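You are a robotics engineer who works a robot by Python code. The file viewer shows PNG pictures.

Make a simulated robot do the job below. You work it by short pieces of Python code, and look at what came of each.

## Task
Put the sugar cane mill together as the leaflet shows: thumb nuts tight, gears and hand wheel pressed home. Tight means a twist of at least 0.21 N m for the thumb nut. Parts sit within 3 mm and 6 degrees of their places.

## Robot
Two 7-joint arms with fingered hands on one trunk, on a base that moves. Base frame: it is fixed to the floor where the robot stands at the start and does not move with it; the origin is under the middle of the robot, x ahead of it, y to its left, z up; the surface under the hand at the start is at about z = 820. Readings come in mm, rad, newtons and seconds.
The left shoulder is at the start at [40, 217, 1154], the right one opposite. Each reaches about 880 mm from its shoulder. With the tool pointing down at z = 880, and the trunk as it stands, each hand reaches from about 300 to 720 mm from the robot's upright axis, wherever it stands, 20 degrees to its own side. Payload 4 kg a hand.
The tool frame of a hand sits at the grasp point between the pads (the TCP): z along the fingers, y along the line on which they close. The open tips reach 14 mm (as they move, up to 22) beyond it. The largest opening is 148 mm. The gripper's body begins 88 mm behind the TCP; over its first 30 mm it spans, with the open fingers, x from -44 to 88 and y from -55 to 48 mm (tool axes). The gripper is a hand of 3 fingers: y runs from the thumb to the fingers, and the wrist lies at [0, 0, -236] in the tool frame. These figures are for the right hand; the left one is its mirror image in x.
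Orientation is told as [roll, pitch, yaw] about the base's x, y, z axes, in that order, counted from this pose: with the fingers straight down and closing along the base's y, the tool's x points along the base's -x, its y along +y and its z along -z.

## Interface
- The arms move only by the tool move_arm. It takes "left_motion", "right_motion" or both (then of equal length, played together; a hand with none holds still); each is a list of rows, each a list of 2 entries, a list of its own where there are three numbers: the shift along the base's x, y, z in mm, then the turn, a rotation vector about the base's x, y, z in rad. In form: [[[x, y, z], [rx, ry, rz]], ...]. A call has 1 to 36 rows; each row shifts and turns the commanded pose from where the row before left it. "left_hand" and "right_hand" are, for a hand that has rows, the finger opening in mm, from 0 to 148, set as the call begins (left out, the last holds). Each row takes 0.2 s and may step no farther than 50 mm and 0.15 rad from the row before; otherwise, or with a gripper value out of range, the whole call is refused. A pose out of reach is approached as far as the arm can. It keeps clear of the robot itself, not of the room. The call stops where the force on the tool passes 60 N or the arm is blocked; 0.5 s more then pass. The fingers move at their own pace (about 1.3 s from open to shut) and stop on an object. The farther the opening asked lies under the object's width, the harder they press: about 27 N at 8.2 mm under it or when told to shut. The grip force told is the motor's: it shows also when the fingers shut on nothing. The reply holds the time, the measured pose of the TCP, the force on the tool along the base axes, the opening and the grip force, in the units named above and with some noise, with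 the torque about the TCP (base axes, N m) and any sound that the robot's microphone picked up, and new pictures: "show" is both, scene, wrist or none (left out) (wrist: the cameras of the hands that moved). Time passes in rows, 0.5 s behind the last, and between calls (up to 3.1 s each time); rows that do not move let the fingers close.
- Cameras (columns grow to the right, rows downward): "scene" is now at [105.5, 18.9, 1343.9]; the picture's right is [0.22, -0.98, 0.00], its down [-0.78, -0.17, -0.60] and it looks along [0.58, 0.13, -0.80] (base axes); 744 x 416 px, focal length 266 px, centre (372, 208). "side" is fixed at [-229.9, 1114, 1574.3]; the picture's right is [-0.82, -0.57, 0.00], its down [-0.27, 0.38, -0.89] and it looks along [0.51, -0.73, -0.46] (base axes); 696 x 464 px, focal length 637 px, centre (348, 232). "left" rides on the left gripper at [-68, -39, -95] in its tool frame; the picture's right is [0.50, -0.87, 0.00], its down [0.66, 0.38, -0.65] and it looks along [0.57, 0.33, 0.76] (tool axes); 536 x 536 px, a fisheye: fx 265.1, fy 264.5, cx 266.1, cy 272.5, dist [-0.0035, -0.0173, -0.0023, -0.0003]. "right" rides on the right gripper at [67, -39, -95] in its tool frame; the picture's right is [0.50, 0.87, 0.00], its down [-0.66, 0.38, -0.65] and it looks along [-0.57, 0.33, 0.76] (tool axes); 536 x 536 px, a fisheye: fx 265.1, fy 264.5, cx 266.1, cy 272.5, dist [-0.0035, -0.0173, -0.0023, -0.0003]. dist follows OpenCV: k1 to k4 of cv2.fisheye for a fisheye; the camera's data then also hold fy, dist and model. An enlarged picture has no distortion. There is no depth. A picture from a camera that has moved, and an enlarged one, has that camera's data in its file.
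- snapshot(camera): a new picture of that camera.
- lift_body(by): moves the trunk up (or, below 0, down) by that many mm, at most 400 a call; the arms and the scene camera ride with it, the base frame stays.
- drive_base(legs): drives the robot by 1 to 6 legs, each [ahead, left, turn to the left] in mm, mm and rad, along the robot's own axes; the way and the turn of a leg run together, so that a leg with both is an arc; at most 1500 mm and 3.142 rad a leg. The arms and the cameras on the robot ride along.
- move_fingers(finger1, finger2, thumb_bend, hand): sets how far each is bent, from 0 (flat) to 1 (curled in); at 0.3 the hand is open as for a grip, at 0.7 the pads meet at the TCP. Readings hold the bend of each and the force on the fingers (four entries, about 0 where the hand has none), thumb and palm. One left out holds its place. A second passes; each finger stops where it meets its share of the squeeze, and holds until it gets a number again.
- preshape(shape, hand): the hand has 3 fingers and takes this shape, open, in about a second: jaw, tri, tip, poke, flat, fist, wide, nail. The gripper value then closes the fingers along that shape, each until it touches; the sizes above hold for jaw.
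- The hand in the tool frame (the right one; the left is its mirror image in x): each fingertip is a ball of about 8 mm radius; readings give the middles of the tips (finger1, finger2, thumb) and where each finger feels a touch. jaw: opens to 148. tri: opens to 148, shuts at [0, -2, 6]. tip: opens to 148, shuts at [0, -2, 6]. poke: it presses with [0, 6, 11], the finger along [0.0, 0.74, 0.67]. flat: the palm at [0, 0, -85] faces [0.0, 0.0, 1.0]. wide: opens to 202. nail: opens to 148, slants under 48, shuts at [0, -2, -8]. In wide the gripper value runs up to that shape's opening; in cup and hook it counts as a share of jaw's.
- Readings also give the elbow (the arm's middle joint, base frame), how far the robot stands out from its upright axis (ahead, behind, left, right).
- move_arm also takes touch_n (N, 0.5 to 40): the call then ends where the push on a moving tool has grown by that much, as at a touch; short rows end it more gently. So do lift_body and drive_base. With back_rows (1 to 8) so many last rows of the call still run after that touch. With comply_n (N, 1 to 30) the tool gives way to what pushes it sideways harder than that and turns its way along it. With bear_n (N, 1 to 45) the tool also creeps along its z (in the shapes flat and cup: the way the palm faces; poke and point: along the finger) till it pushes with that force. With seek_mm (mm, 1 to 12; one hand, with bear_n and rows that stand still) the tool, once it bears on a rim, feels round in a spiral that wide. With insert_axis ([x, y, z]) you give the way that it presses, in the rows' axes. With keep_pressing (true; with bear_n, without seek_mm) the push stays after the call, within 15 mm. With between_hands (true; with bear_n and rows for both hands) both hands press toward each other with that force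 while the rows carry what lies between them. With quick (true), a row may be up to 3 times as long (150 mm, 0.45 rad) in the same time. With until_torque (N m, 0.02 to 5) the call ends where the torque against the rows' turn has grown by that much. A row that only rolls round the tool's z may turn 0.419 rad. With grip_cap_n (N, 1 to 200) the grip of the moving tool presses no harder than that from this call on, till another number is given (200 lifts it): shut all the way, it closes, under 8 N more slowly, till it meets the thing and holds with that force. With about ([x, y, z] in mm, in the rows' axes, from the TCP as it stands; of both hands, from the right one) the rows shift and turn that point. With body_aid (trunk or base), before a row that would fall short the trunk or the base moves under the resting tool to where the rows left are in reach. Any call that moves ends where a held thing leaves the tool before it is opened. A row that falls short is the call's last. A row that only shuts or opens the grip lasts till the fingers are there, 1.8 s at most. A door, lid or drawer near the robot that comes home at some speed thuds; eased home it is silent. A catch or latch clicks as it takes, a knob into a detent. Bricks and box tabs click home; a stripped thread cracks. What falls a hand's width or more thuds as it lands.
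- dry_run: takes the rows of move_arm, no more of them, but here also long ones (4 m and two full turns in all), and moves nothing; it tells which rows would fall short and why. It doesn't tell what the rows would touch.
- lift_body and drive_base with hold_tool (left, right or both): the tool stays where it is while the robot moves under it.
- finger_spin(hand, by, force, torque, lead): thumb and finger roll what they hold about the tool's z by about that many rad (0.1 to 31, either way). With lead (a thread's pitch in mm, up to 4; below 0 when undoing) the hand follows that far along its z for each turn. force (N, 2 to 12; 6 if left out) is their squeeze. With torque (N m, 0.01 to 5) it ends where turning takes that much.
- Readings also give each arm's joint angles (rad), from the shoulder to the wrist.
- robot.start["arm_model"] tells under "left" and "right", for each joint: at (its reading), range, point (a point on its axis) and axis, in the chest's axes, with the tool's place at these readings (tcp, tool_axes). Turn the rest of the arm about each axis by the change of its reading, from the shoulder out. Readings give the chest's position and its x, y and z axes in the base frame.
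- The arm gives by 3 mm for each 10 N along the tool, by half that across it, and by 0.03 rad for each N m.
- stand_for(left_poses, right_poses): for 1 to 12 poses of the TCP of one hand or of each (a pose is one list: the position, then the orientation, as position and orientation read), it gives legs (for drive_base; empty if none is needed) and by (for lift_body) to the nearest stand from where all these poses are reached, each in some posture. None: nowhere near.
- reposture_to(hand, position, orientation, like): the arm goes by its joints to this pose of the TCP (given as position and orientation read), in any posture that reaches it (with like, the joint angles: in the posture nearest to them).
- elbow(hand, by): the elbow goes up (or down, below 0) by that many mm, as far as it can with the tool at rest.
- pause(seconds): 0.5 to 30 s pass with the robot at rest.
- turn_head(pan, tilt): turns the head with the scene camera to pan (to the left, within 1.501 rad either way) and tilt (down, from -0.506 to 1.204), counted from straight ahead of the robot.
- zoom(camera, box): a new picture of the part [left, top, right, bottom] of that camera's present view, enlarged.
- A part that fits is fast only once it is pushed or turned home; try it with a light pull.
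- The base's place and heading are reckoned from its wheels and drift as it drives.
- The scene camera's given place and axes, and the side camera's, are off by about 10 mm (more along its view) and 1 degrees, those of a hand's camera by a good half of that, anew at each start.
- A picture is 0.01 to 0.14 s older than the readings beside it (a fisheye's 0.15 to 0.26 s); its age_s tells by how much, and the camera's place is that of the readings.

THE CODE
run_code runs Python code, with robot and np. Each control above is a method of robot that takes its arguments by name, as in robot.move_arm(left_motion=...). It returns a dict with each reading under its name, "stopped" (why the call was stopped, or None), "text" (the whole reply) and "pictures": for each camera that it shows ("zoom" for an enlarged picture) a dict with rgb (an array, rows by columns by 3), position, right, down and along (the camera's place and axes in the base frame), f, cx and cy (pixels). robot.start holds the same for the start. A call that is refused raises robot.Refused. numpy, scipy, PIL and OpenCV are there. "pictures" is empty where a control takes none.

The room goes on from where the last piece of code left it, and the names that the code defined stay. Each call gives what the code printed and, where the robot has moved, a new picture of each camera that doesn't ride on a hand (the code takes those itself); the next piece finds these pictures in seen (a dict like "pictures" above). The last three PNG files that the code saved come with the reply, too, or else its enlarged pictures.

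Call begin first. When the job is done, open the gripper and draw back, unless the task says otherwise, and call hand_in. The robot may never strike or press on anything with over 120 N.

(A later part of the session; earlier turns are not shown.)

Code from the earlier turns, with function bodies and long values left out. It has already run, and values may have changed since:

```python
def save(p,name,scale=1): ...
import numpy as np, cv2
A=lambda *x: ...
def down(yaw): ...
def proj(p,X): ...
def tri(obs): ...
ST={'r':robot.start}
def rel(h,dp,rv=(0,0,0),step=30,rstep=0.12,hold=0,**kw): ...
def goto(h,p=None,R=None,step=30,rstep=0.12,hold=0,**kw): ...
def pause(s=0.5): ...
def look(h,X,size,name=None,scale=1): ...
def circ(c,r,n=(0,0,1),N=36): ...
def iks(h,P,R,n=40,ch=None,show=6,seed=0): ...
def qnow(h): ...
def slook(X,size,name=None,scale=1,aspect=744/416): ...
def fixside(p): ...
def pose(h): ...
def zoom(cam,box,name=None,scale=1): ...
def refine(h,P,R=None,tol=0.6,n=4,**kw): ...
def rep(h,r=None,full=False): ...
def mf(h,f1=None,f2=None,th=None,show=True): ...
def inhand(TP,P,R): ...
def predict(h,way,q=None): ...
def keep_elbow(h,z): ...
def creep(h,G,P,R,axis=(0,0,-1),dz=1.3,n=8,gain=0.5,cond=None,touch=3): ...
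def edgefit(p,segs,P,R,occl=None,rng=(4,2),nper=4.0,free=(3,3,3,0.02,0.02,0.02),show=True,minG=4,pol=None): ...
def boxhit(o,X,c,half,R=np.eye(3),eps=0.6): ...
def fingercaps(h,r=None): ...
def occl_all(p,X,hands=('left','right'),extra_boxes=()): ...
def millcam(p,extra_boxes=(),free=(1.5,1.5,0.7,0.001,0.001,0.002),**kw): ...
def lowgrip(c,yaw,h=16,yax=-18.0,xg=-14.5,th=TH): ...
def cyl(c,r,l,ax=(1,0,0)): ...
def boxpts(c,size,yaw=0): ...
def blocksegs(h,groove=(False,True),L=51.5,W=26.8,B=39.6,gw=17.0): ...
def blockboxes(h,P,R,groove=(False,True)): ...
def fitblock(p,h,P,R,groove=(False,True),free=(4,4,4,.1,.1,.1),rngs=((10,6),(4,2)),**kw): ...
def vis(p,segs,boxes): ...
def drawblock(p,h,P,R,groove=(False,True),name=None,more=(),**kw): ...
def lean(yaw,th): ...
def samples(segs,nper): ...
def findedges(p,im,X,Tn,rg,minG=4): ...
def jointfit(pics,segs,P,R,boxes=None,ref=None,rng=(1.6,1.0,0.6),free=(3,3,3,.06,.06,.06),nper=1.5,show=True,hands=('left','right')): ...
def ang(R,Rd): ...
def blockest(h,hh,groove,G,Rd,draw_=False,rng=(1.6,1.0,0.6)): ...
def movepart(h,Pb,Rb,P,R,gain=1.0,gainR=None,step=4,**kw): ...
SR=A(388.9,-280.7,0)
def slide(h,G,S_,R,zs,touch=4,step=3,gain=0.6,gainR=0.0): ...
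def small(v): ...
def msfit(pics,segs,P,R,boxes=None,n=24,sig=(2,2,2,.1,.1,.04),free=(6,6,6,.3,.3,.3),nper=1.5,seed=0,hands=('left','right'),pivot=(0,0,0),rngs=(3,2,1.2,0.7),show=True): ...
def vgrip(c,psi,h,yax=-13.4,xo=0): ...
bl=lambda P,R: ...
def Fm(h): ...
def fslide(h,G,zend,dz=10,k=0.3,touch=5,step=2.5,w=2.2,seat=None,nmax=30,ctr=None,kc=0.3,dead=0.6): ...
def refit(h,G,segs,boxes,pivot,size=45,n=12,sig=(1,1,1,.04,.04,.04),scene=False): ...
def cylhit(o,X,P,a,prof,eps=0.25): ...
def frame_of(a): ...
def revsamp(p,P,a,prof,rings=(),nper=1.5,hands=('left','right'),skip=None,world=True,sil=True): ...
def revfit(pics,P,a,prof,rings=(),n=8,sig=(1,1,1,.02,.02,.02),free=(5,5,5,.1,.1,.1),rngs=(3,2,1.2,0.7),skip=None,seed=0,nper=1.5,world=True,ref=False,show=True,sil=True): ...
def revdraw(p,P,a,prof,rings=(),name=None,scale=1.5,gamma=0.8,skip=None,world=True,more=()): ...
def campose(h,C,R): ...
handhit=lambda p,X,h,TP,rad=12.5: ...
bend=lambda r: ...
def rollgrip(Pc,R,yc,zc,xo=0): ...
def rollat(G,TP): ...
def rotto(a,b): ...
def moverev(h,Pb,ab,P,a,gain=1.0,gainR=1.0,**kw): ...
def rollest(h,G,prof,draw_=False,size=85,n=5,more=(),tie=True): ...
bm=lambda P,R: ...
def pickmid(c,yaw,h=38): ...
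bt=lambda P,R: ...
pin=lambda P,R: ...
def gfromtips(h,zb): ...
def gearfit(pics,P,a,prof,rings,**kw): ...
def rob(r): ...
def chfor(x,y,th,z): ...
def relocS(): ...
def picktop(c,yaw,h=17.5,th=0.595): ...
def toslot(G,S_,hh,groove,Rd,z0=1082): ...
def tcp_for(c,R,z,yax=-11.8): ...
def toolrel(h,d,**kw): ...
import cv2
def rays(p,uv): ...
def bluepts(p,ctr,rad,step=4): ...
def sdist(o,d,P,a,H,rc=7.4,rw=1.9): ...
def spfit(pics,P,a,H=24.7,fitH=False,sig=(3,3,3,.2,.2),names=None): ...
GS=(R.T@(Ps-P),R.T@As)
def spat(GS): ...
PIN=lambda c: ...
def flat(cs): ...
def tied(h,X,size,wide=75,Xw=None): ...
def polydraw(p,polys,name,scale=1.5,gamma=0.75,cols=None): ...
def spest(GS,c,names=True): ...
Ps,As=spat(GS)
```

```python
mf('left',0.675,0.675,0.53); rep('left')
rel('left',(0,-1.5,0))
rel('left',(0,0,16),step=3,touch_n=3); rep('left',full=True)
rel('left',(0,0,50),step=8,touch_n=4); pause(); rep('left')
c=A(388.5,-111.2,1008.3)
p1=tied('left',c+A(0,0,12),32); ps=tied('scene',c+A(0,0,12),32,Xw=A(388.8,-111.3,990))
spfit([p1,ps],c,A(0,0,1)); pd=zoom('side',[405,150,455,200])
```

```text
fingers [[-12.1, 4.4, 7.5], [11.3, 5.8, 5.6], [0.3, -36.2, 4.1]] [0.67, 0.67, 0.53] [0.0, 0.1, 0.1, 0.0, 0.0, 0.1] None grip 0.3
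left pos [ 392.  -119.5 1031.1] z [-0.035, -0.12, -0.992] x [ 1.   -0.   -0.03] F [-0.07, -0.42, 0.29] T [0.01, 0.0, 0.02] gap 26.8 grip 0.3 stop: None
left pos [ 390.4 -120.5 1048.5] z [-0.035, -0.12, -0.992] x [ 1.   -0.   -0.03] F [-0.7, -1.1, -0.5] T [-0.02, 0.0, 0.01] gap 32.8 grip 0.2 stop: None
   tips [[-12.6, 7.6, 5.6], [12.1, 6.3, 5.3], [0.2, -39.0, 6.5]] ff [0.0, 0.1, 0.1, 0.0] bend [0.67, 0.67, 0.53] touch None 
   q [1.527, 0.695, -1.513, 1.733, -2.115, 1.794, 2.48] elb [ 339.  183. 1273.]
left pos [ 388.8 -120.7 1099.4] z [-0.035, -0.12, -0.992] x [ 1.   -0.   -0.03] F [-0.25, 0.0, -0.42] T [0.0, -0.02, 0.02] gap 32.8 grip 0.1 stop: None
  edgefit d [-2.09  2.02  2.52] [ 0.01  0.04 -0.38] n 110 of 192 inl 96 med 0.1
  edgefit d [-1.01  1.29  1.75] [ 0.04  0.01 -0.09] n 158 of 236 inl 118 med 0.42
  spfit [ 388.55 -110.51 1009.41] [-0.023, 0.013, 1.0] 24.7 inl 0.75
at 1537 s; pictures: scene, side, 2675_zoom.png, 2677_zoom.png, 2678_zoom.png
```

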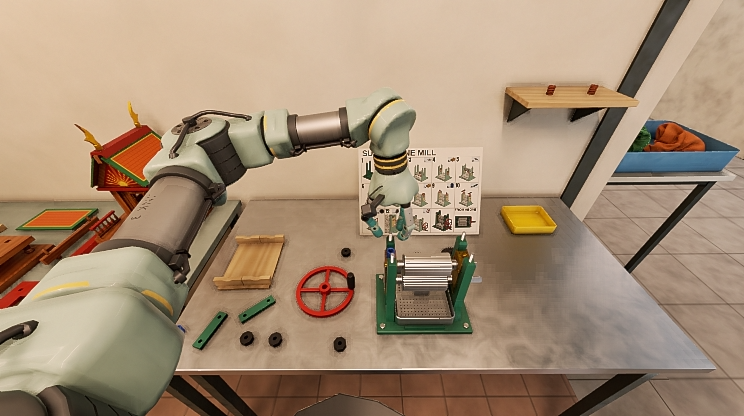

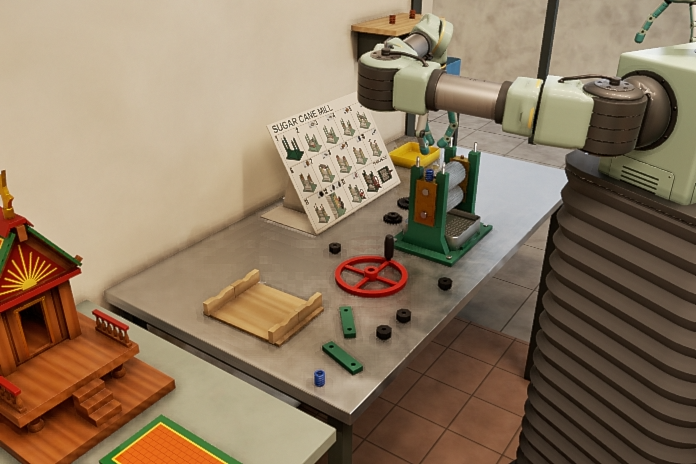

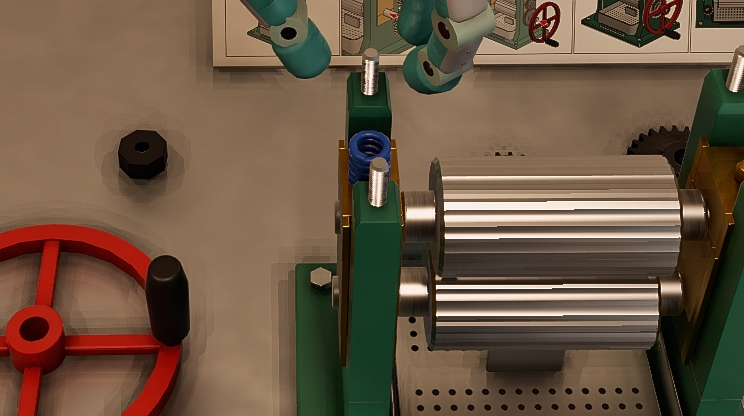

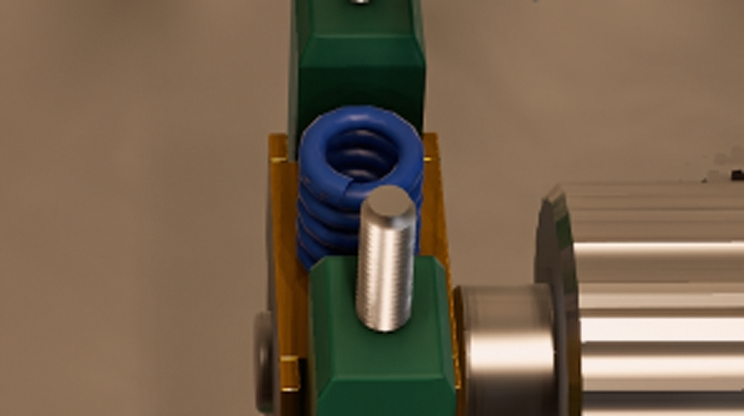

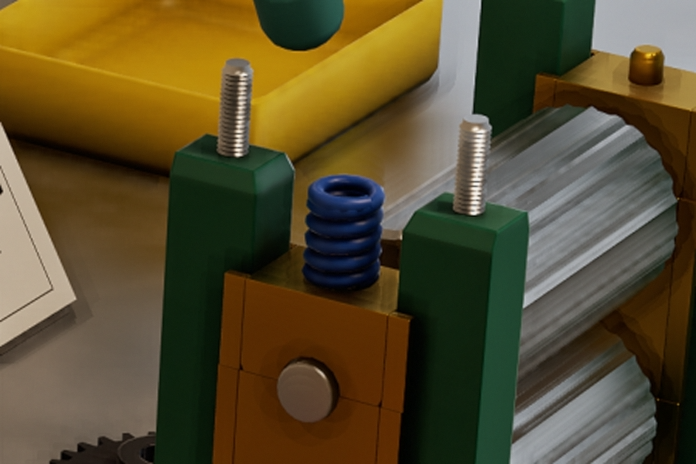

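```python
SP2=A(297,425,820.6)
for psi in (0,30,60,90):
    print(psi); iks('left',tcp_for(SP2,down(psi),843),down(psi),show=3)
print(qnow('left'))
rel('left',(0,0,25),step=12)
way=[(A(400,20,1110),down(140)),(A(380,200,1080),down(100)),(A(310,400,1020),down(70)),(tcp_for(SP2,down(60),900),down(60)),(tcp_for(SP2,down(60),843),down(60))]
predict('left',way)
```

```text
0
  margin 0.88 [ 0.64  1.68 -1.58  1.58  1.91 -0.74  2.02] elbow [ 126.  451. 1299.]
  margin 0.85 [-0.06  1.71 -1.    1.58 -1.46  0.61 -1.51] elbow [ 148.  440. 1315.]
  margin 0.71 [ 0.79  0.36  1.71  1.58 -0.1  -2.15  0.82] elbow [ 255.  162. 1054.]
30
  margin 0.86 [ 0.78  1.7  -1.7   1.6  -1.66  0.75 -0.96] elbow [ 119.  454. 1298.]
  margin 0.75 [ 0.91  0.38  1.81  1.6  -0.31 -1.99  1.14] elbow [ 277.  156. 1081.]
  margin 0.66 [ 0.75  0.35  1.69  1.6  -0.03 -2.21  1.39] elbow [ 247.  161. 1045.]
60
  margin 0.77 [-0.38  1.77 -0.8   1.63 -1.34  0.46 -0.43] elbow [ 166.  428. 1331.]
  margin 0.73 [ 0.81  0.35  1.74  1.63 -0.13 -2.14  1.81] elbow [ 258.  154. 1056.]
  margin 0.72 [ 0.94  0.37  1.84  1.63 -0.35 -1.95  1.61] elbow [ 282.  152. 1088.]
90
  margin 0.74 [ 0.85  0.34  1.77  1.65 -0.2  -2.08  2.26] elbow [ 266.  147. 1064.]
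  margin 0.71 [ 0.84  0.33  1.76  1.65 -0.17 -2.11  2.29] elbow [ 262.  147. 1060.]
  margin 0.71 [ 0.81  0.33  1.73  1.65  1.53  2.15 -2.3 ] elbow [ 256.  148. 1053.]
[ 1.62  0.69 -1.5   1.73 -2.07  1.88  2.44]
   -> [ 400.   20. 1110.] q [ 1.8   0.98 -1.7   1.87 -2.06  1.93  1.56] elb [ 301.  281. 1337.] err 0.000 (147, 'palm', 'mill')
   -> [ 380.  200. 1080.] q [ 1.93  1.44 -1.88  1.97 -2.14  1.94  0.5 ] elb [ 196.  410. 1307.] err 0.000 (189, 'palm', 'mill')
   -> [ 310.  400. 1020.] q [ 1.84  1.93 -1.84  1.86 -2.29  1.93 -0.59] elb [  41.  475. 1255.] err 0.000 (245, 'cam', 'house')
   -> [287. 431. 900.] q [ 1.95  1.98 -2.26  1.73 -2.21  1.5  -0.68] elb [  26.  474. 1226.] err 0.000 (163, 'palm', 'table')
   -> [287. 431. 843.] q [ 2.1   1.95 -2.55  1.63 -2.17  1.31 -0.62] elb [  42.  468. 1209.] err 0.007 (107, 'palm', 'table')
at 1538 s; pictures: scene, side
```

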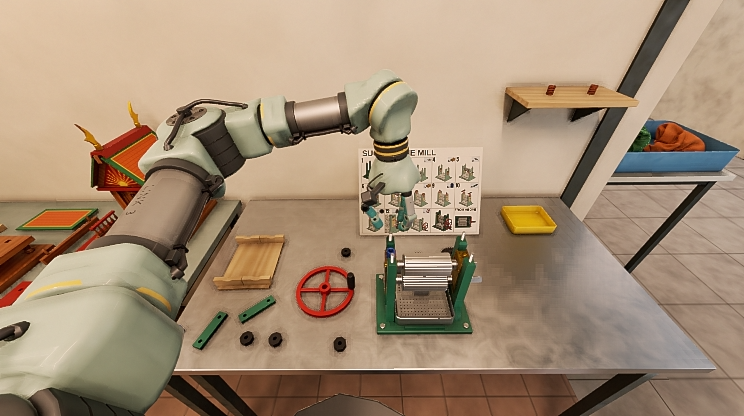

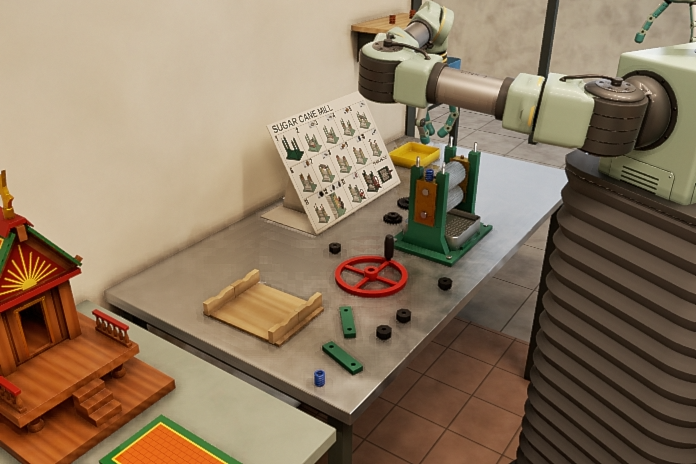

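```python
mf('left',0.70,0.70,0.5,show=False)
for p_,R_ in way[:3]: goto('left',p_,R_,step=25,rstep=0.11)
R=down(60); goto('left',tcp_for(SP2,R,905,-16),R,step=20); pause(); rep('left',full=True)
p1=look('left',SP2+A(0,0,12),34); pd=fixside(zoom('side',[296,360,344,398]))
Pq,aq,_=spfit([p1],SP2,A(0,0,1),sig=(10,10,0.01,.001,.001),names=['a.png'])
Pq2,aq,_=spfit([pd],SP2,A(0,0,1),sig=(10,10,0.01,.001,.001),names=['b.png'])
```

```text
!! off [-2.75  1.14  0.6 ] [0.28 0.26 0.  ]
left pos [283.1 435.1 904.8] z [0.0, -0.006, -1.0] x [-0.5  -0.86  0.  ] F [0.15, 0.02, 0.32] T [-0.01, 0.01, 0.0] gap 34.8 grip 0.0 stop: None
   tips [[-7.2, 4.7, 5.9], [6.5, 3.7, 6.7], [0.3, -44.9, 5.7]] ff [0.0, 0.1, 0.0, 0.1] bend [0.7, 0.69, 0.5] touch None 
   q [1.929, 2.002, -2.197, 1.765, -2.236, 1.559, -0.712] elb [  16.  481. 1220.]
  spfit [306.88 426.   820.6 ] [0.0, -0.0, 1.0] 24.7 inl 0.88
  spfit [302.45 425.44 820.6 ] [-0.0, 0.0, 1.0] 24.7 inl 0.96
at 1549 s; pictures: scene, side, a.png, b.png
```

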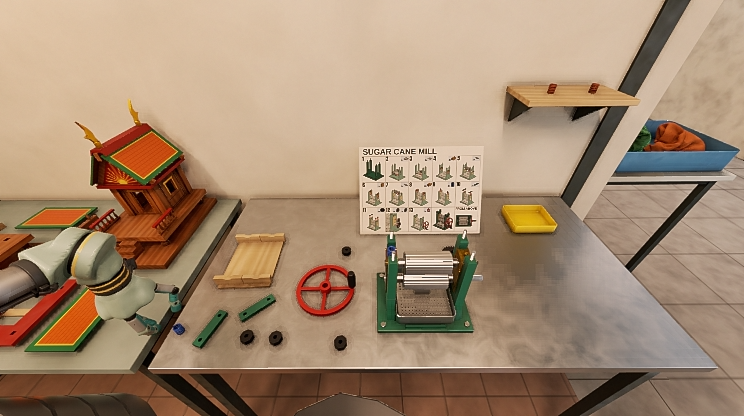

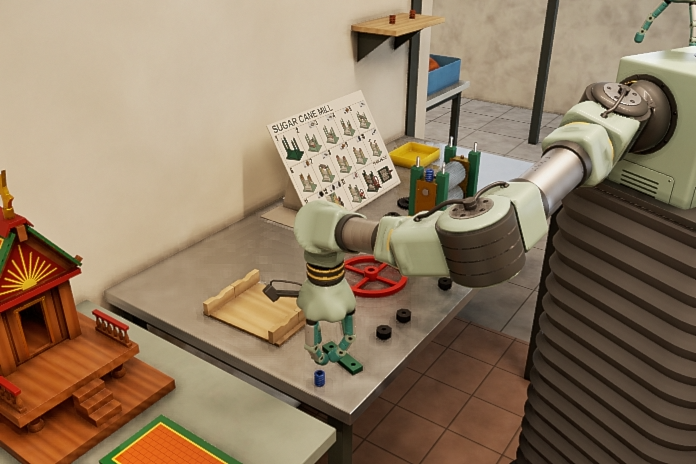

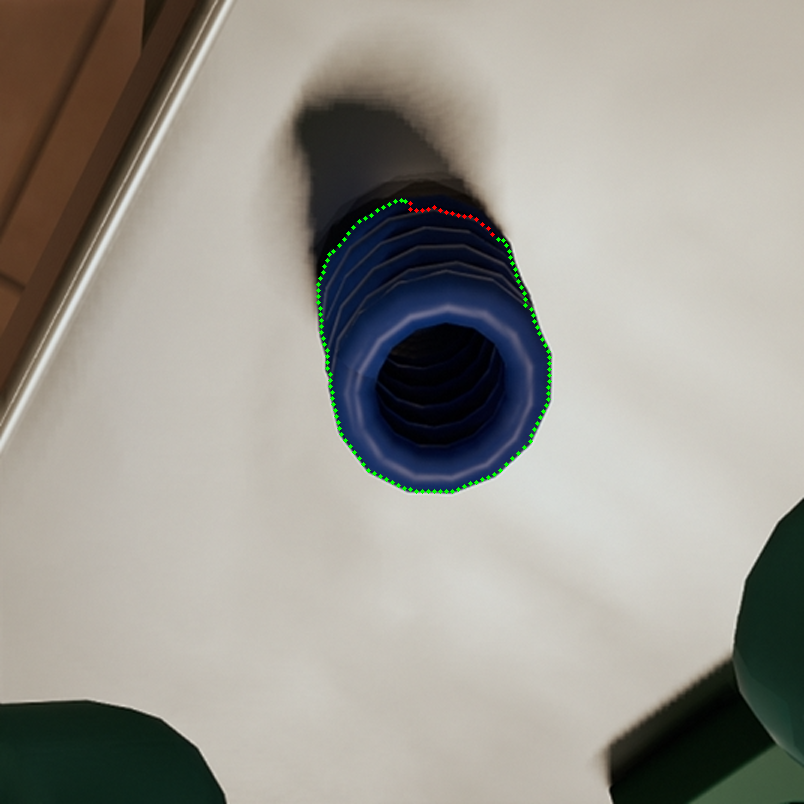

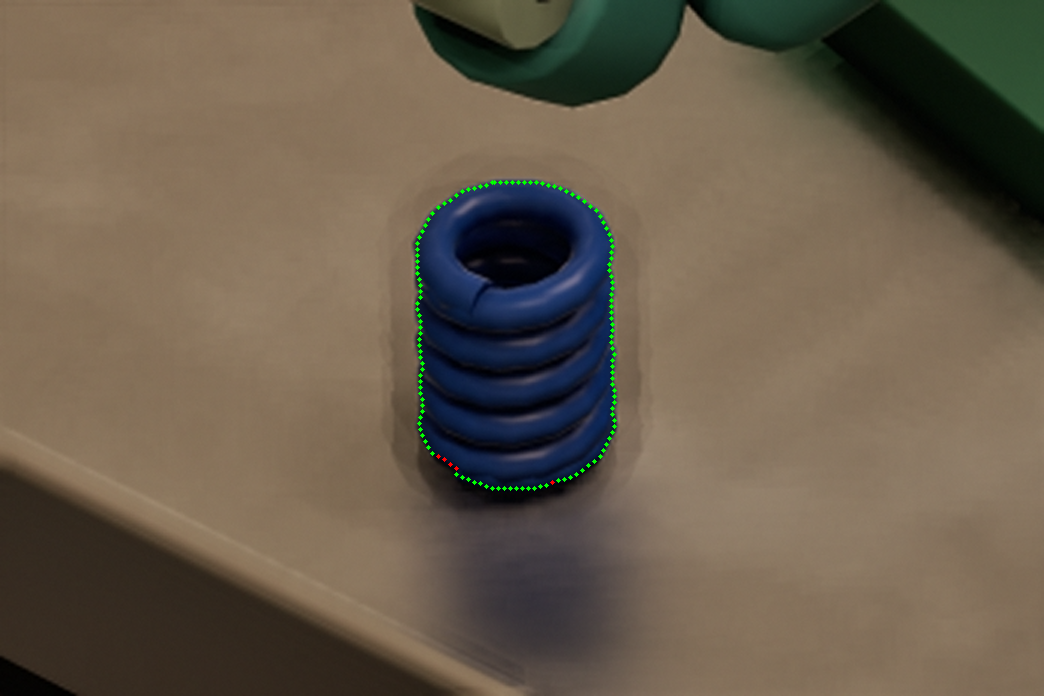

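```python
SP2=Pq.copy()
refine('left',tcp_for(SP2,R,872,-16),R); 
goto('left',tcp_for(SP2,R,844,-16),R,step=4,touch_n=2); pause(); rep('left')
def spmeas(SP,nm=None):
    p1=look('left',SP+A(0,0,14),28)
    Pq,aq,_=spfit([p1],SP,A(0,0,1),sig=(10,10,0.7,.001,.001),names=[nm] if nm else None)
    g=inhand(pose('left'),Pq,np.eye(3))[0]; print('in tool',g); return g
g=spmeas(SP2)
toolrel('left',(g[0]+0.3,g[1]+12.8,g[2]-23),step=1.5); pause()
g=spmeas(SP2)
toolrel('left',(g[0]+0.3,g[1]+11.0,g[2]-23),step=1); pause()
mf('left',th=0.56)
g=spmeas(SP2,'a.png')
```

```text
refine 3 [ 0.24 -0.13  0.4 ] [0.09 0.01 0.16]
left pos [292.  433.1 844.3] z [-0.001, 0.005, -1.0] x [-0.5  -0.87 -0.  ] F [-0.01, -0.02, -0.16] T [0.04, -0.01, 0.01] gap 34.8 grip 0.1 stop: None
  spfit [306.24 424.11 818.55] [0.0, 0.0, 1.0] 24.7 inl 0.75
in tool [  0.86 -16.99  25.68]
  spfit [306.83 425.26 820.28] [0.0, 0.0, 1.0] 24.7 inl 0.44
in tool [  0.54 -12.63  22.17]
  fingers [[-7.2, 4.7, 5.9], [6.4, 4.3, 6.1], [0.2, -34.5, 5.3]] [0.7, 0.69, 0.56] [0.0, 0.0, 0.0, 0.0, 0.1, 0.0] None grip 0.2
  spfit [306.55 423.63 820.34] [0.0, -0.0, 1.0] 24.7 inl 0.42
in tool [  0.81 -10.61  23.52]
at 1561 s; pictures: scene, side, a.png
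```

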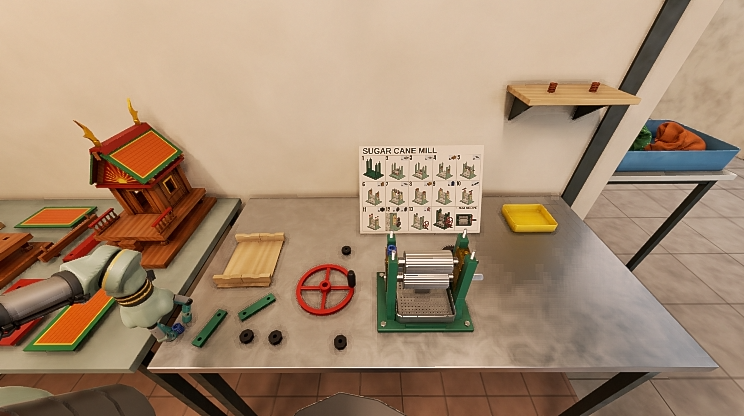

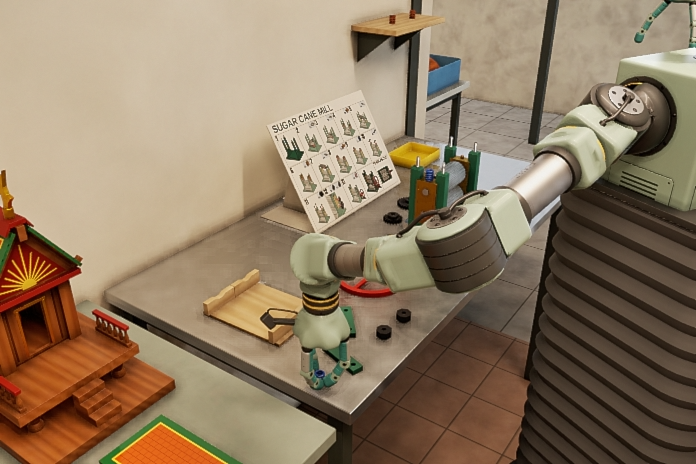

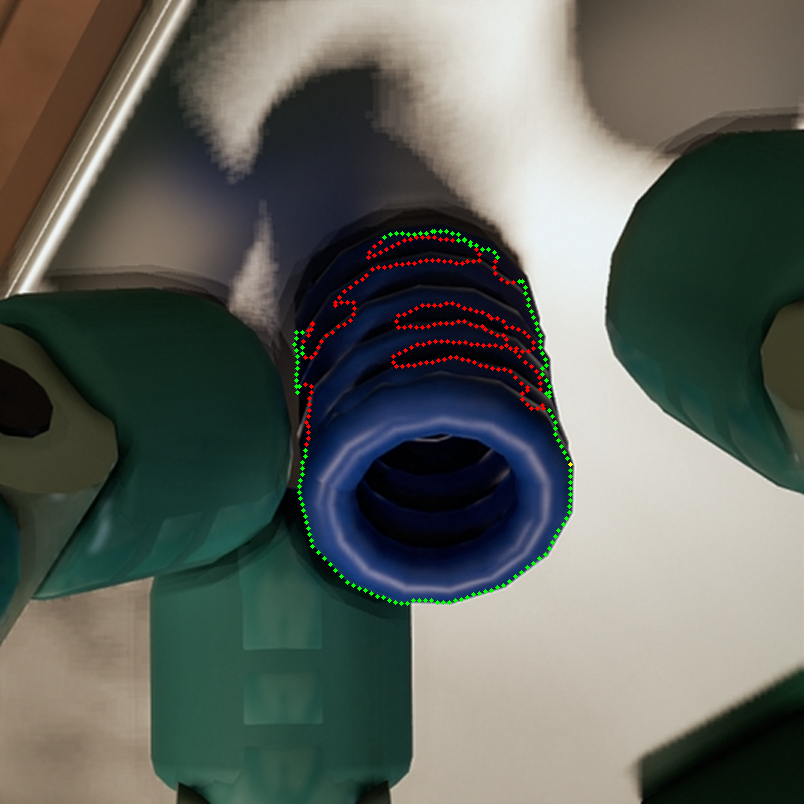

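```python
mf('left',th=0.59); mf('left',th=0.625); pause(); rep('left',full=True)
ff=ST['r']['left_finger forces']
if ff[4]>5 and min(ff[0],ff[1])>1.2:
    rel('left',(0,0,12),step=3); rep('left',full=True)
    way=[(A(300,425,1000),down(60)),(A(380,200,1100),down(50)),(A(400,-50,1140),down(30)),(tcp_for(SR,down(0),1110,-10),down(0)),(tcp_for(SR,down(0),1032,-10),down(0))]
    predict('left',way)
p1=look('left',SP2+A(0,0,26),28); pd=fixside(zoom('side',[296,352,344,392]))
```

```text
fingers [[-7.2, 4.7, 5.9], [6.4, 4.3, 6.1], [0.1, -29.4, 5.6]] [0.7, 0.69, 0.59] [0.1, 0.1, 0.0, 0.0, 0.1, 0.1] None grip 0.3
  fingers [[-6.6, 3.5, 5.3], [7.4, 3.8, 5.8], [-0.2, -24.3, 5.5]] [0.7, 0.69, 0.61] [2.2, 7.0, 0.1, 0.1, 8.5, 0.0] [[-2.6, -2.7, 4.8], [7.2, -1.4, 5.4], [0.7, -18.7, 5.8]] grip 9.0
left pos [297.8 429.5 843.8] z [-0.001, 0.005, -1.0] x [-0.5  -0.87 -0.  ] F [0.12, -0.61, 0.19] T [0.01, 0.0, 0.03] gap 13.2 grip 8.7 stop: None
   tips [[-6.6, 3.5, 5.3], [7.4, 3.8, 5.8], [-0.2, -24.3, 5.5]] ff [2.4, 6.9, 8.5, 0.0] bend [0.7, 0.7, 0.61] touch [[-3.3, -2.1, 4.8], [7.1, -1.1, 6.2], [1.0, -18.5, 5.1]] 
   q [2.117, 1.946, -2.519, 1.641, -2.208, 1.375, -0.632] elb [  41.  470. 1196.]
left pos [297.2 429.8 855.3] z [-0.001, 0.005, -1.0] x [-0.5  -0.87 -0.  ] F [-0.2, -0.7, 0.0] T [-0.02, 0.0, -0.05] gap 13.2 grip 9.3 stop: None
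   tips [[-6.6, 3.5, 5.3], [7.4, 3.8, 5.8], [-0.2, -24.3, 5.5]] ff [2.4, 7.0, 8.5, 0.0] bend [0.7, 0.7, 0.61] touch [[-2.9, -2.0, 5.5], [7.1, -1.1, 5.9], [0.9, -19.1, 4.4]] 
   q [2.077, 1.944, -2.454, 1.663, -2.21, 1.408, -0.639] elb [  46.  472. 1202.]
   -> [ 300.  425. 1000.] q [ 1.82  1.96 -1.85  1.81 -2.27  1.88 -0.82] elb [  26.  480. 1244.] err 0.000 (147, 'palm', 'table')
   -> [ 380.  200. 1100.] q [ 1.9   1.43 -1.75  1.95 -2.18  2.08 -0.44] elb [ 197.  409. 1301.] err 0.000 (239, 'cam', 'house')
   -> [ 400.  -50. 1140.] q [ 1.84  0.78 -1.66  1.73 -2.03  2.01 -0.33] elb [ 320.  217. 1351.] err 0.000 (173, 'palm', 'mill')
   -> [ 389. -271. 1110.] q [ 1.75  0.18 -1.69  1.16 -1.98  1.9  -0.77] elb [ 315.   -1. 1342.] err 0.000 (136, 'palm', 'mill')
   -> [ 389. -271. 1032.] q [ 1.61  0.19 -1.7   1.19 -2.04  1.78 -0.69] elb [ 321.   -1. 1292.] err 0.000 (60, 'palm', 'mill')
at 1565 s; pictures: scene, side, 2720_zoom.png, 2721_zoom.png
```

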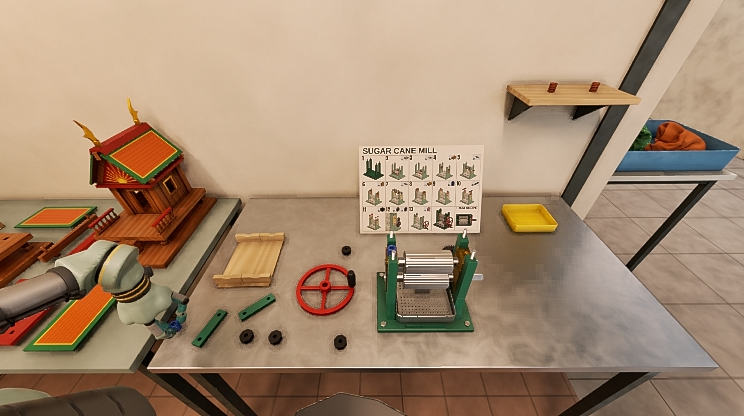

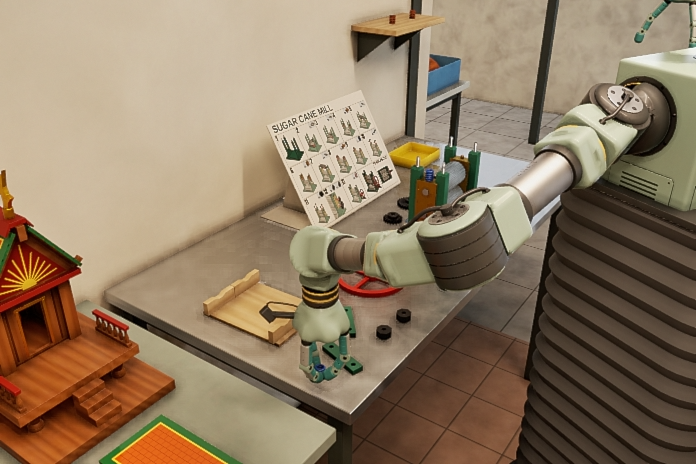

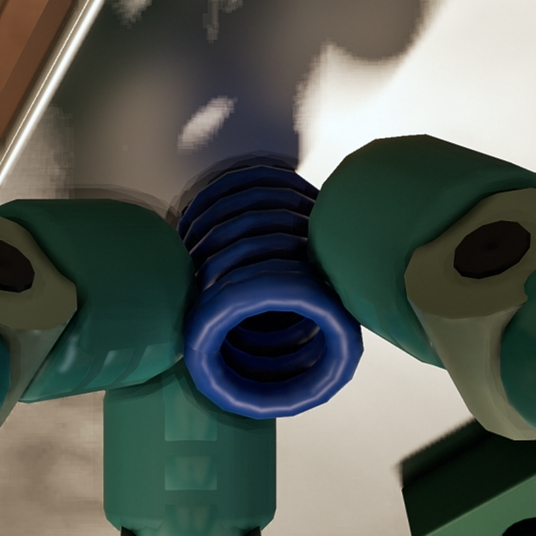

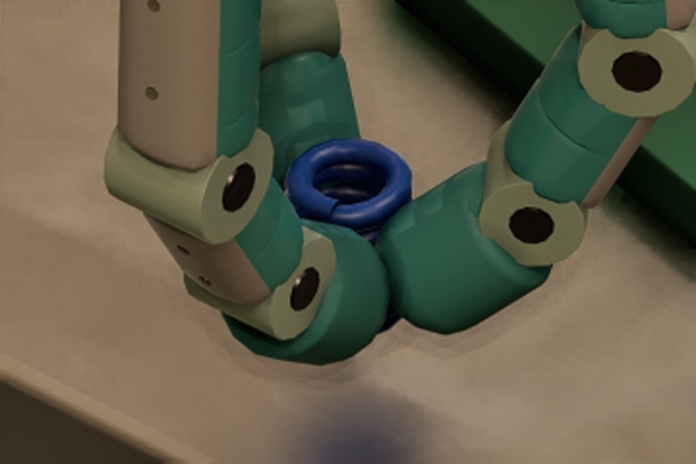

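```python
for p_,R_ in way[:4]:
    goto('left',p_,R_,step=20,rstep=0.09); print(ST['r']['left_finger forces'],ST['r']['stopped'])
pause(); rep('left',full=True)
P,R=pose('left'); Ps=P+R@A(1.5,-10.0,23); As=R@A(0,0,-1)
p1=look('left',Ps+As*14,26); ps=slook(Ps+As*12,26)
Ps,As,_=spfit([p1],Ps,As,sig=(3,3,1,.1,.1),names=['a.png']); save(ps,'b.png')
GS=(R.T@(Ps-P),R.T@As); print(GS)
```

```text
[2.4, 7.0, 0.1, 0.0, 8.6, 0.1] None
[2.4, 6.8, 0.0, 0.0, 8.5, 0.0] None
[2.4, 6.9, 0.0, 0.1, 8.5, 0.0] None
[2.4, 7.0, 0.0, 0.0, 8.5, 0.0] None
left pos [ 386.7 -271.3 1109.3] z [0.002, -0.003, -1.0] x [-1.   -0.01 -0.  ] F [0.71, -0.27, -0.45] T [-0.02, 0.01, 0.0] gap 13.1 grip 8.8 stop: None
   tips [[-6.6, 3.5, 5.3], [7.4, 3.8, 5.8], [-0.2, -24.3, 5.5]] ff [2.4, 7.0, 8.4, 0.1] bend [0.71, 0.7, 0.61] touch [[-3.3, -1.7, 5.2], [7.3, -2.4, 6.1], [1.2, -19.1, 4.7]] 
   q [1.761, 0.201, -1.686, 1.227, -1.979, 1.89, -0.719] elb [ 322.    8. 1344.]
  spfit [ 386.53 -280.   1088.15] [-0.036, -0.011, 0.999] 24.7 inl 0.37
(array([ 0.25, -8.61, 21.18]), array([ 0.03, -0.01, -1.  ]))
at 1577 s; pictures: scene, side, a.png, b.png
```

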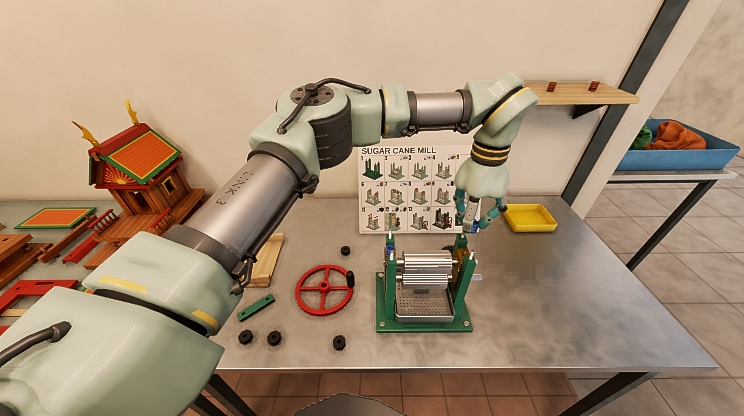

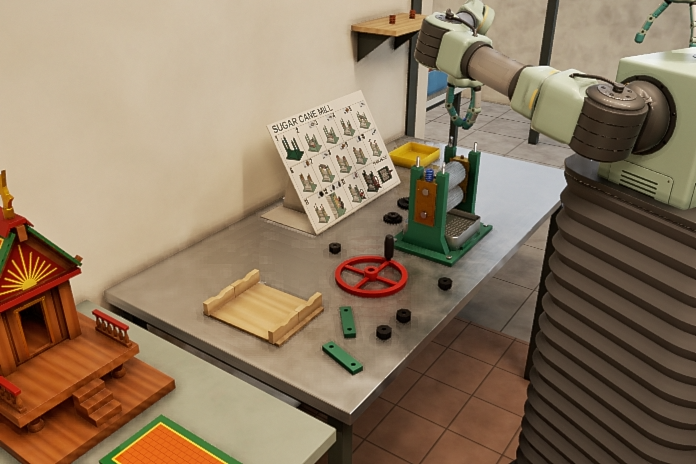

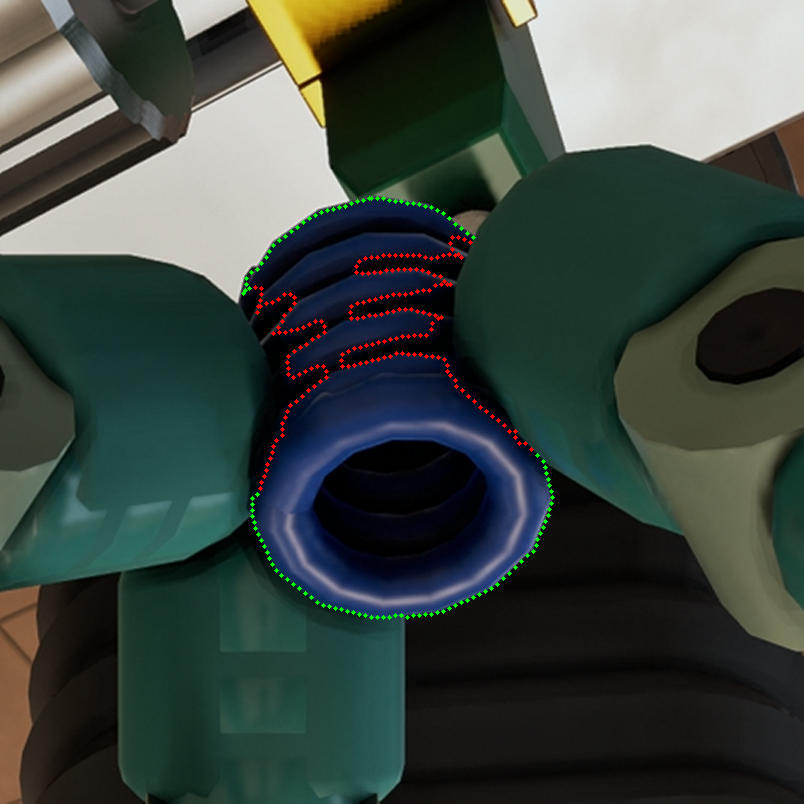

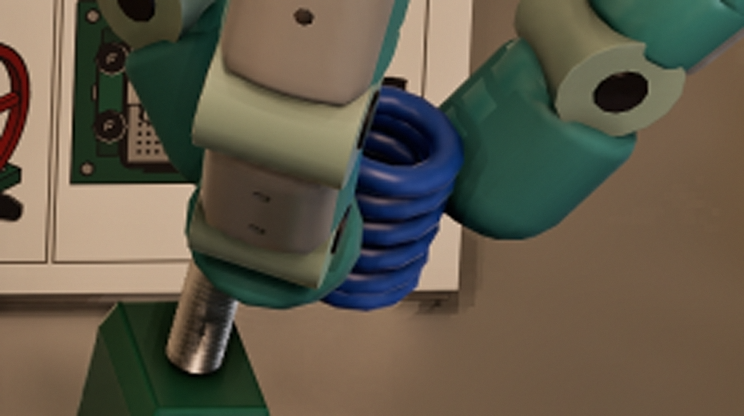

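```python
def bluepts(p,ctr,rad,step=4):
    im=cv2.GaussianBlur(p['rgb'].astype(np.float32),(0,0),1.0)
    r,g,b=im[...,0],im[...,1],im[...,2]
    m=((b>1.28*g)&(b>1.3*r)&(b>16)).astype(np.uint8)
    m=cv2.morphologyEx(m,cv2.MORPH_OPEN,np.ones((3,3),np.uint8))
    m=cv2.morphologyEx(m,cv2.MORPH_CLOSE,np.ones((21,21),np.uint8))
    cs,_=cv2.findContours(m,cv2.RETR_EXTERNAL,cv2.CHAIN_APPROX_NONE)
    return max(cs,key=cv2.contourArea)[::step,0,:].astype(float)
GS=(A(0.9,-9.1,22.2),A(0.03,-0.01,-1)/np.linalg.norm(A(0.03,-0.01,-1)))
Ps,As=spat(GS); moverev('left',Ps,As,A(387.9,-280.5,1040),A(0,0,1),step=5,touch_n=2)
Ps,As,p1,ps=spest(GS,(387.7,-280.5)); rep('left')
```

```text
edgefit d [1.51 0.03 0.76] [-0.18 -0.48 -0.42] n 85 of 169 inl 75 med 0.16
  edgefit d [-0.24  0.22 -0.14] [-0.12 -0.01  0.4 ] n 145 of 216 inl 82 med 0.56
  spfit [ 389.49 -278.95 1040.  ] [0.017, -0.018, 1.0] 24.7 inl 0.57
pred [ 389.53 -277.57 1038.14] [-0.   -0.01  1.  ]
left pos [ 390.5 -268.4 1062. ] z [-0.03, -0.004, -1.0] x [-1.    0.    0.03] F [-0.13, 0.18, -0.1] T [0.01, -0.01, 0.0] gap 13.1 grip 8.8 stop: None
at 1580 s; pictures: scene, side, a.png, b.png
```

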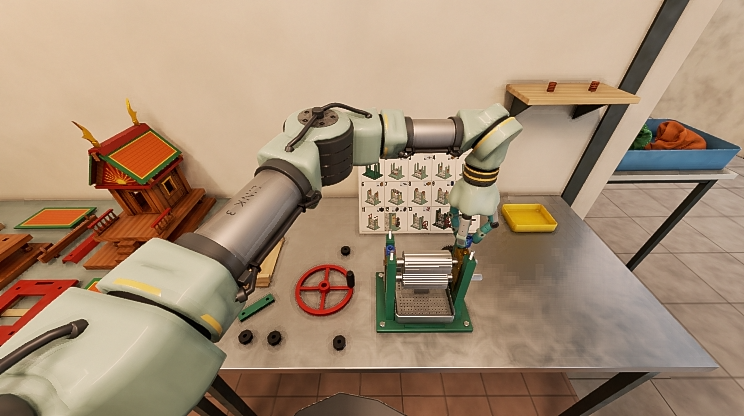

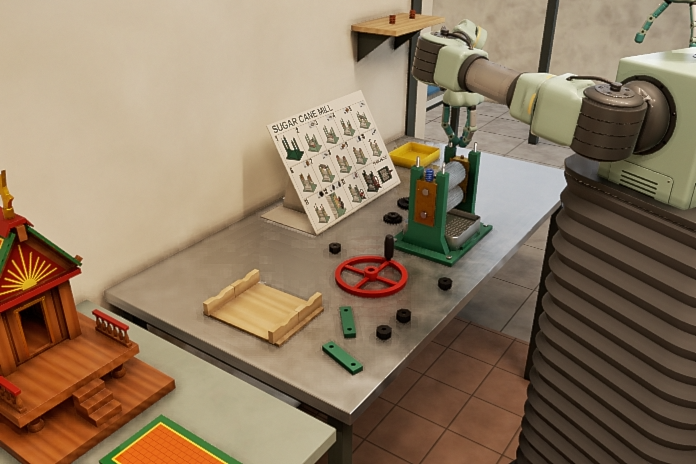

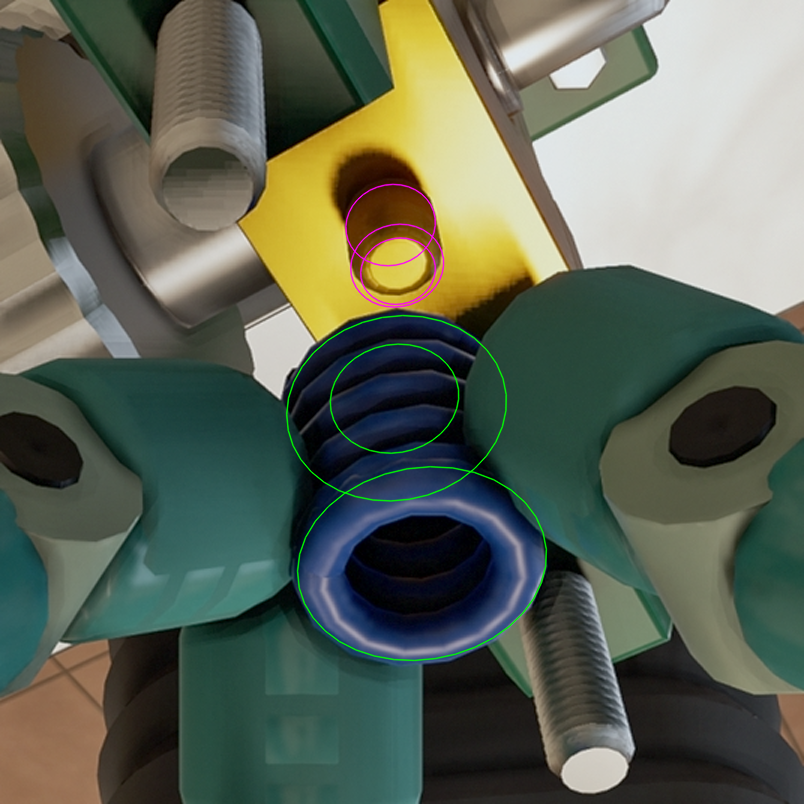

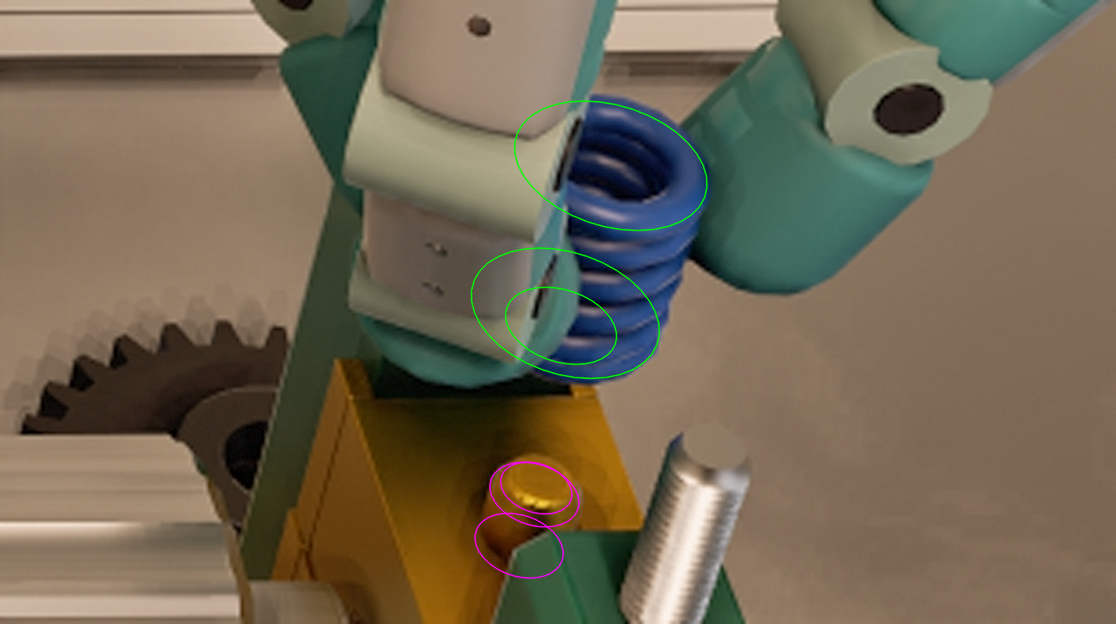

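```python
o=tri([(p1,(397/1.5,260/1.5)),(ps,(537/1.5,476/1.5))]); print(o)
pinR=A(388.5,-280.6)
P,R=pose('left'); GS=(R.T@(Ps-p1['shift']-P),R.T@As); print(GS)
rel('left',(pinR[0]-Ps[0],pinR[1]-Ps[1],-17),step=3,touch_n=2)
Ps,As,p1,ps=spest(GS,pinR); rep('left')
```

```text
(array([ 388.97, -281.01, 1017.6 ]), [0.06, 0.06])
(array([  0.99, -10.49,  20.36]), array([ 0.01, -0.02, -1.  ]))
  edgefit d [ 2.36 -0.8   0.37] [-0.18 -0.37 -0.59] n 97 of 176 inl 84 med 0.24
  edgefit d [-0.39  0.28 -0.18] [-0.08 -0.01  0.47] n 141 of 210 inl 83 med 0.49
  spfit [ 387.64 -281.94 1024.34] [0.022, -0.014, 1.0] 24.7 inl 0.5
pred [ 388.8  -281.68 1025.34] [ 0.02 -0.02  1.  ]
left pos [ 390.8 -272.2 1046.8] z [-0.03, -0.004, -1.0] x [-1.    0.    0.03] F [-0.03, -0.19, -0.46] T [-0.03, 0.0, 0.01] gap 13.1 grip 9.2 stop: None
at 1582 s; pictures: scene, side, a.png, b.png
```

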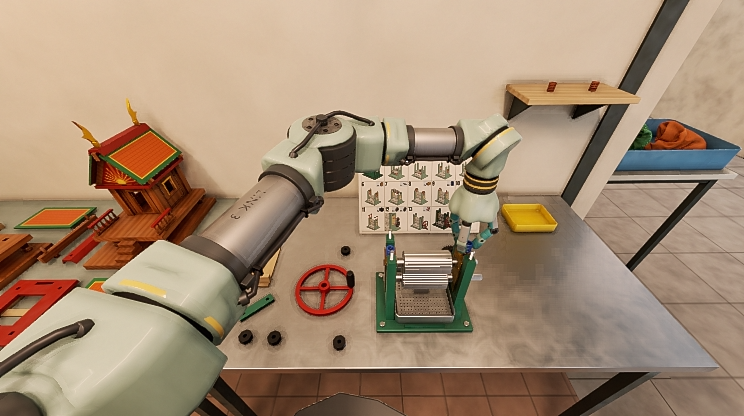

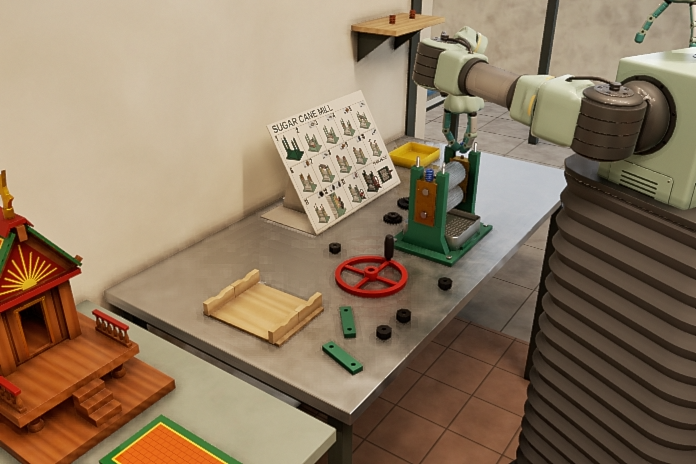

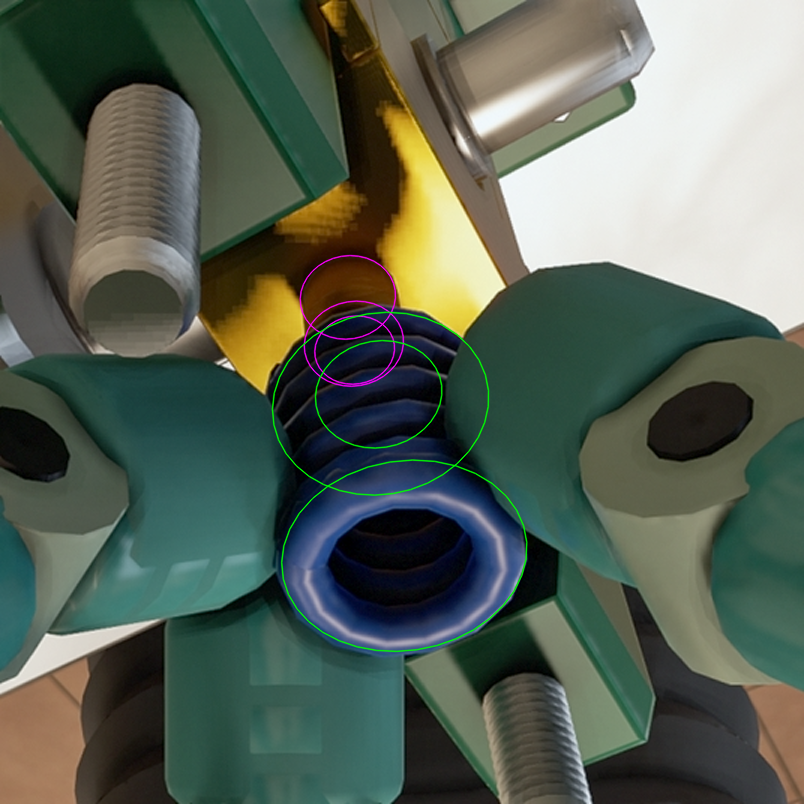

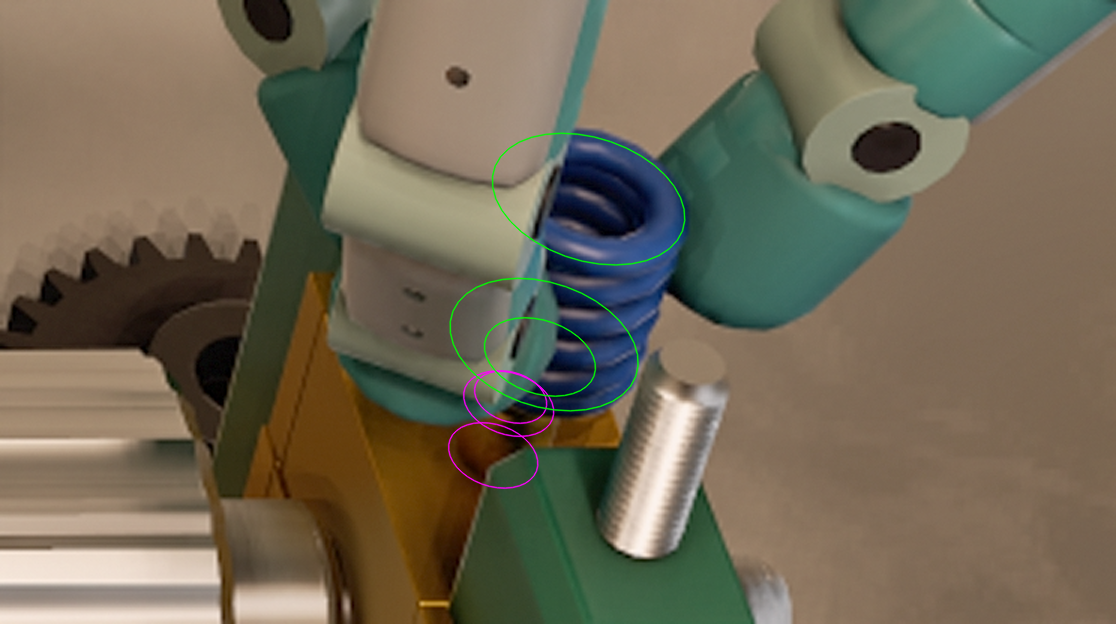

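```python
rel('left',(0.6,1.2,-3),step=1.5)
for i in range(9):
    r=rel('left',(0,0,-2),step=1,touch_n=2); pause(); Ps,As=spat(GS); print(Ps.round(1),Fm('left'),ST['r']['left_finger forces'],bool(r['stopped']))
    if Fm('left')[2]>1.0 or Ps[2]<1007 or r['stopped']: break
pause(); Ps,As=spat(GS)
p1=look('left',Ps+A(0,0,8),32); ps=slook(Ps+A(0,0,8),32); pd=zoom('side',[430,130,480,180])
```

```text
[ 388.1 -279.7 1021.8] [ 0.08  0.1  -0.69] [2.5, 7.0, 0.0, 0.0, 8.6, 0.0] False
[ 388.4 -281.2 1018.2] [ 0.18 -0.33  0.25] [2.2, 6.7, 0.0, 0.1, 8.9, 0.1] False
[ 388.4 -280.  1016.8] [-0.4  -0.4   0.32] [2.3, 6.7, 0.0, 0.0, 9.0, 0.0] False
[ 387.7 -280.1 1015.5] [ 0.29 -0.14 -0.92] [2.3, 7.0, 0.0, 0.0, 8.6, 0.1] False
[ 388.  -280.6 1013.3] [-0.28 -0.15 -0.29] [2.4, 6.9, 0.1, 0.0, 8.6, 0.0] False
[ 387.9 -278.8 1010.9] [ 0.54 -1.51  0.43] [2.2, 6.5, 0.0, 0.0, 9.6, 0.0] False
   >> stopped in row 2 (left hand): the force on the tool changed by as much as was asked; the commanded pose now lies on the row's line, as far along as the tool got
[ 387.9 -278.8 1010.8] [ 1.04 -1.26  0.62] [2.5, 6.9, 0.0, 0.0, 9.6, 0.1] True
at 1594 s; pictures: scene, side, 2766_zoom.png, 2768_zoom.png, 2769_zoom.png
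```

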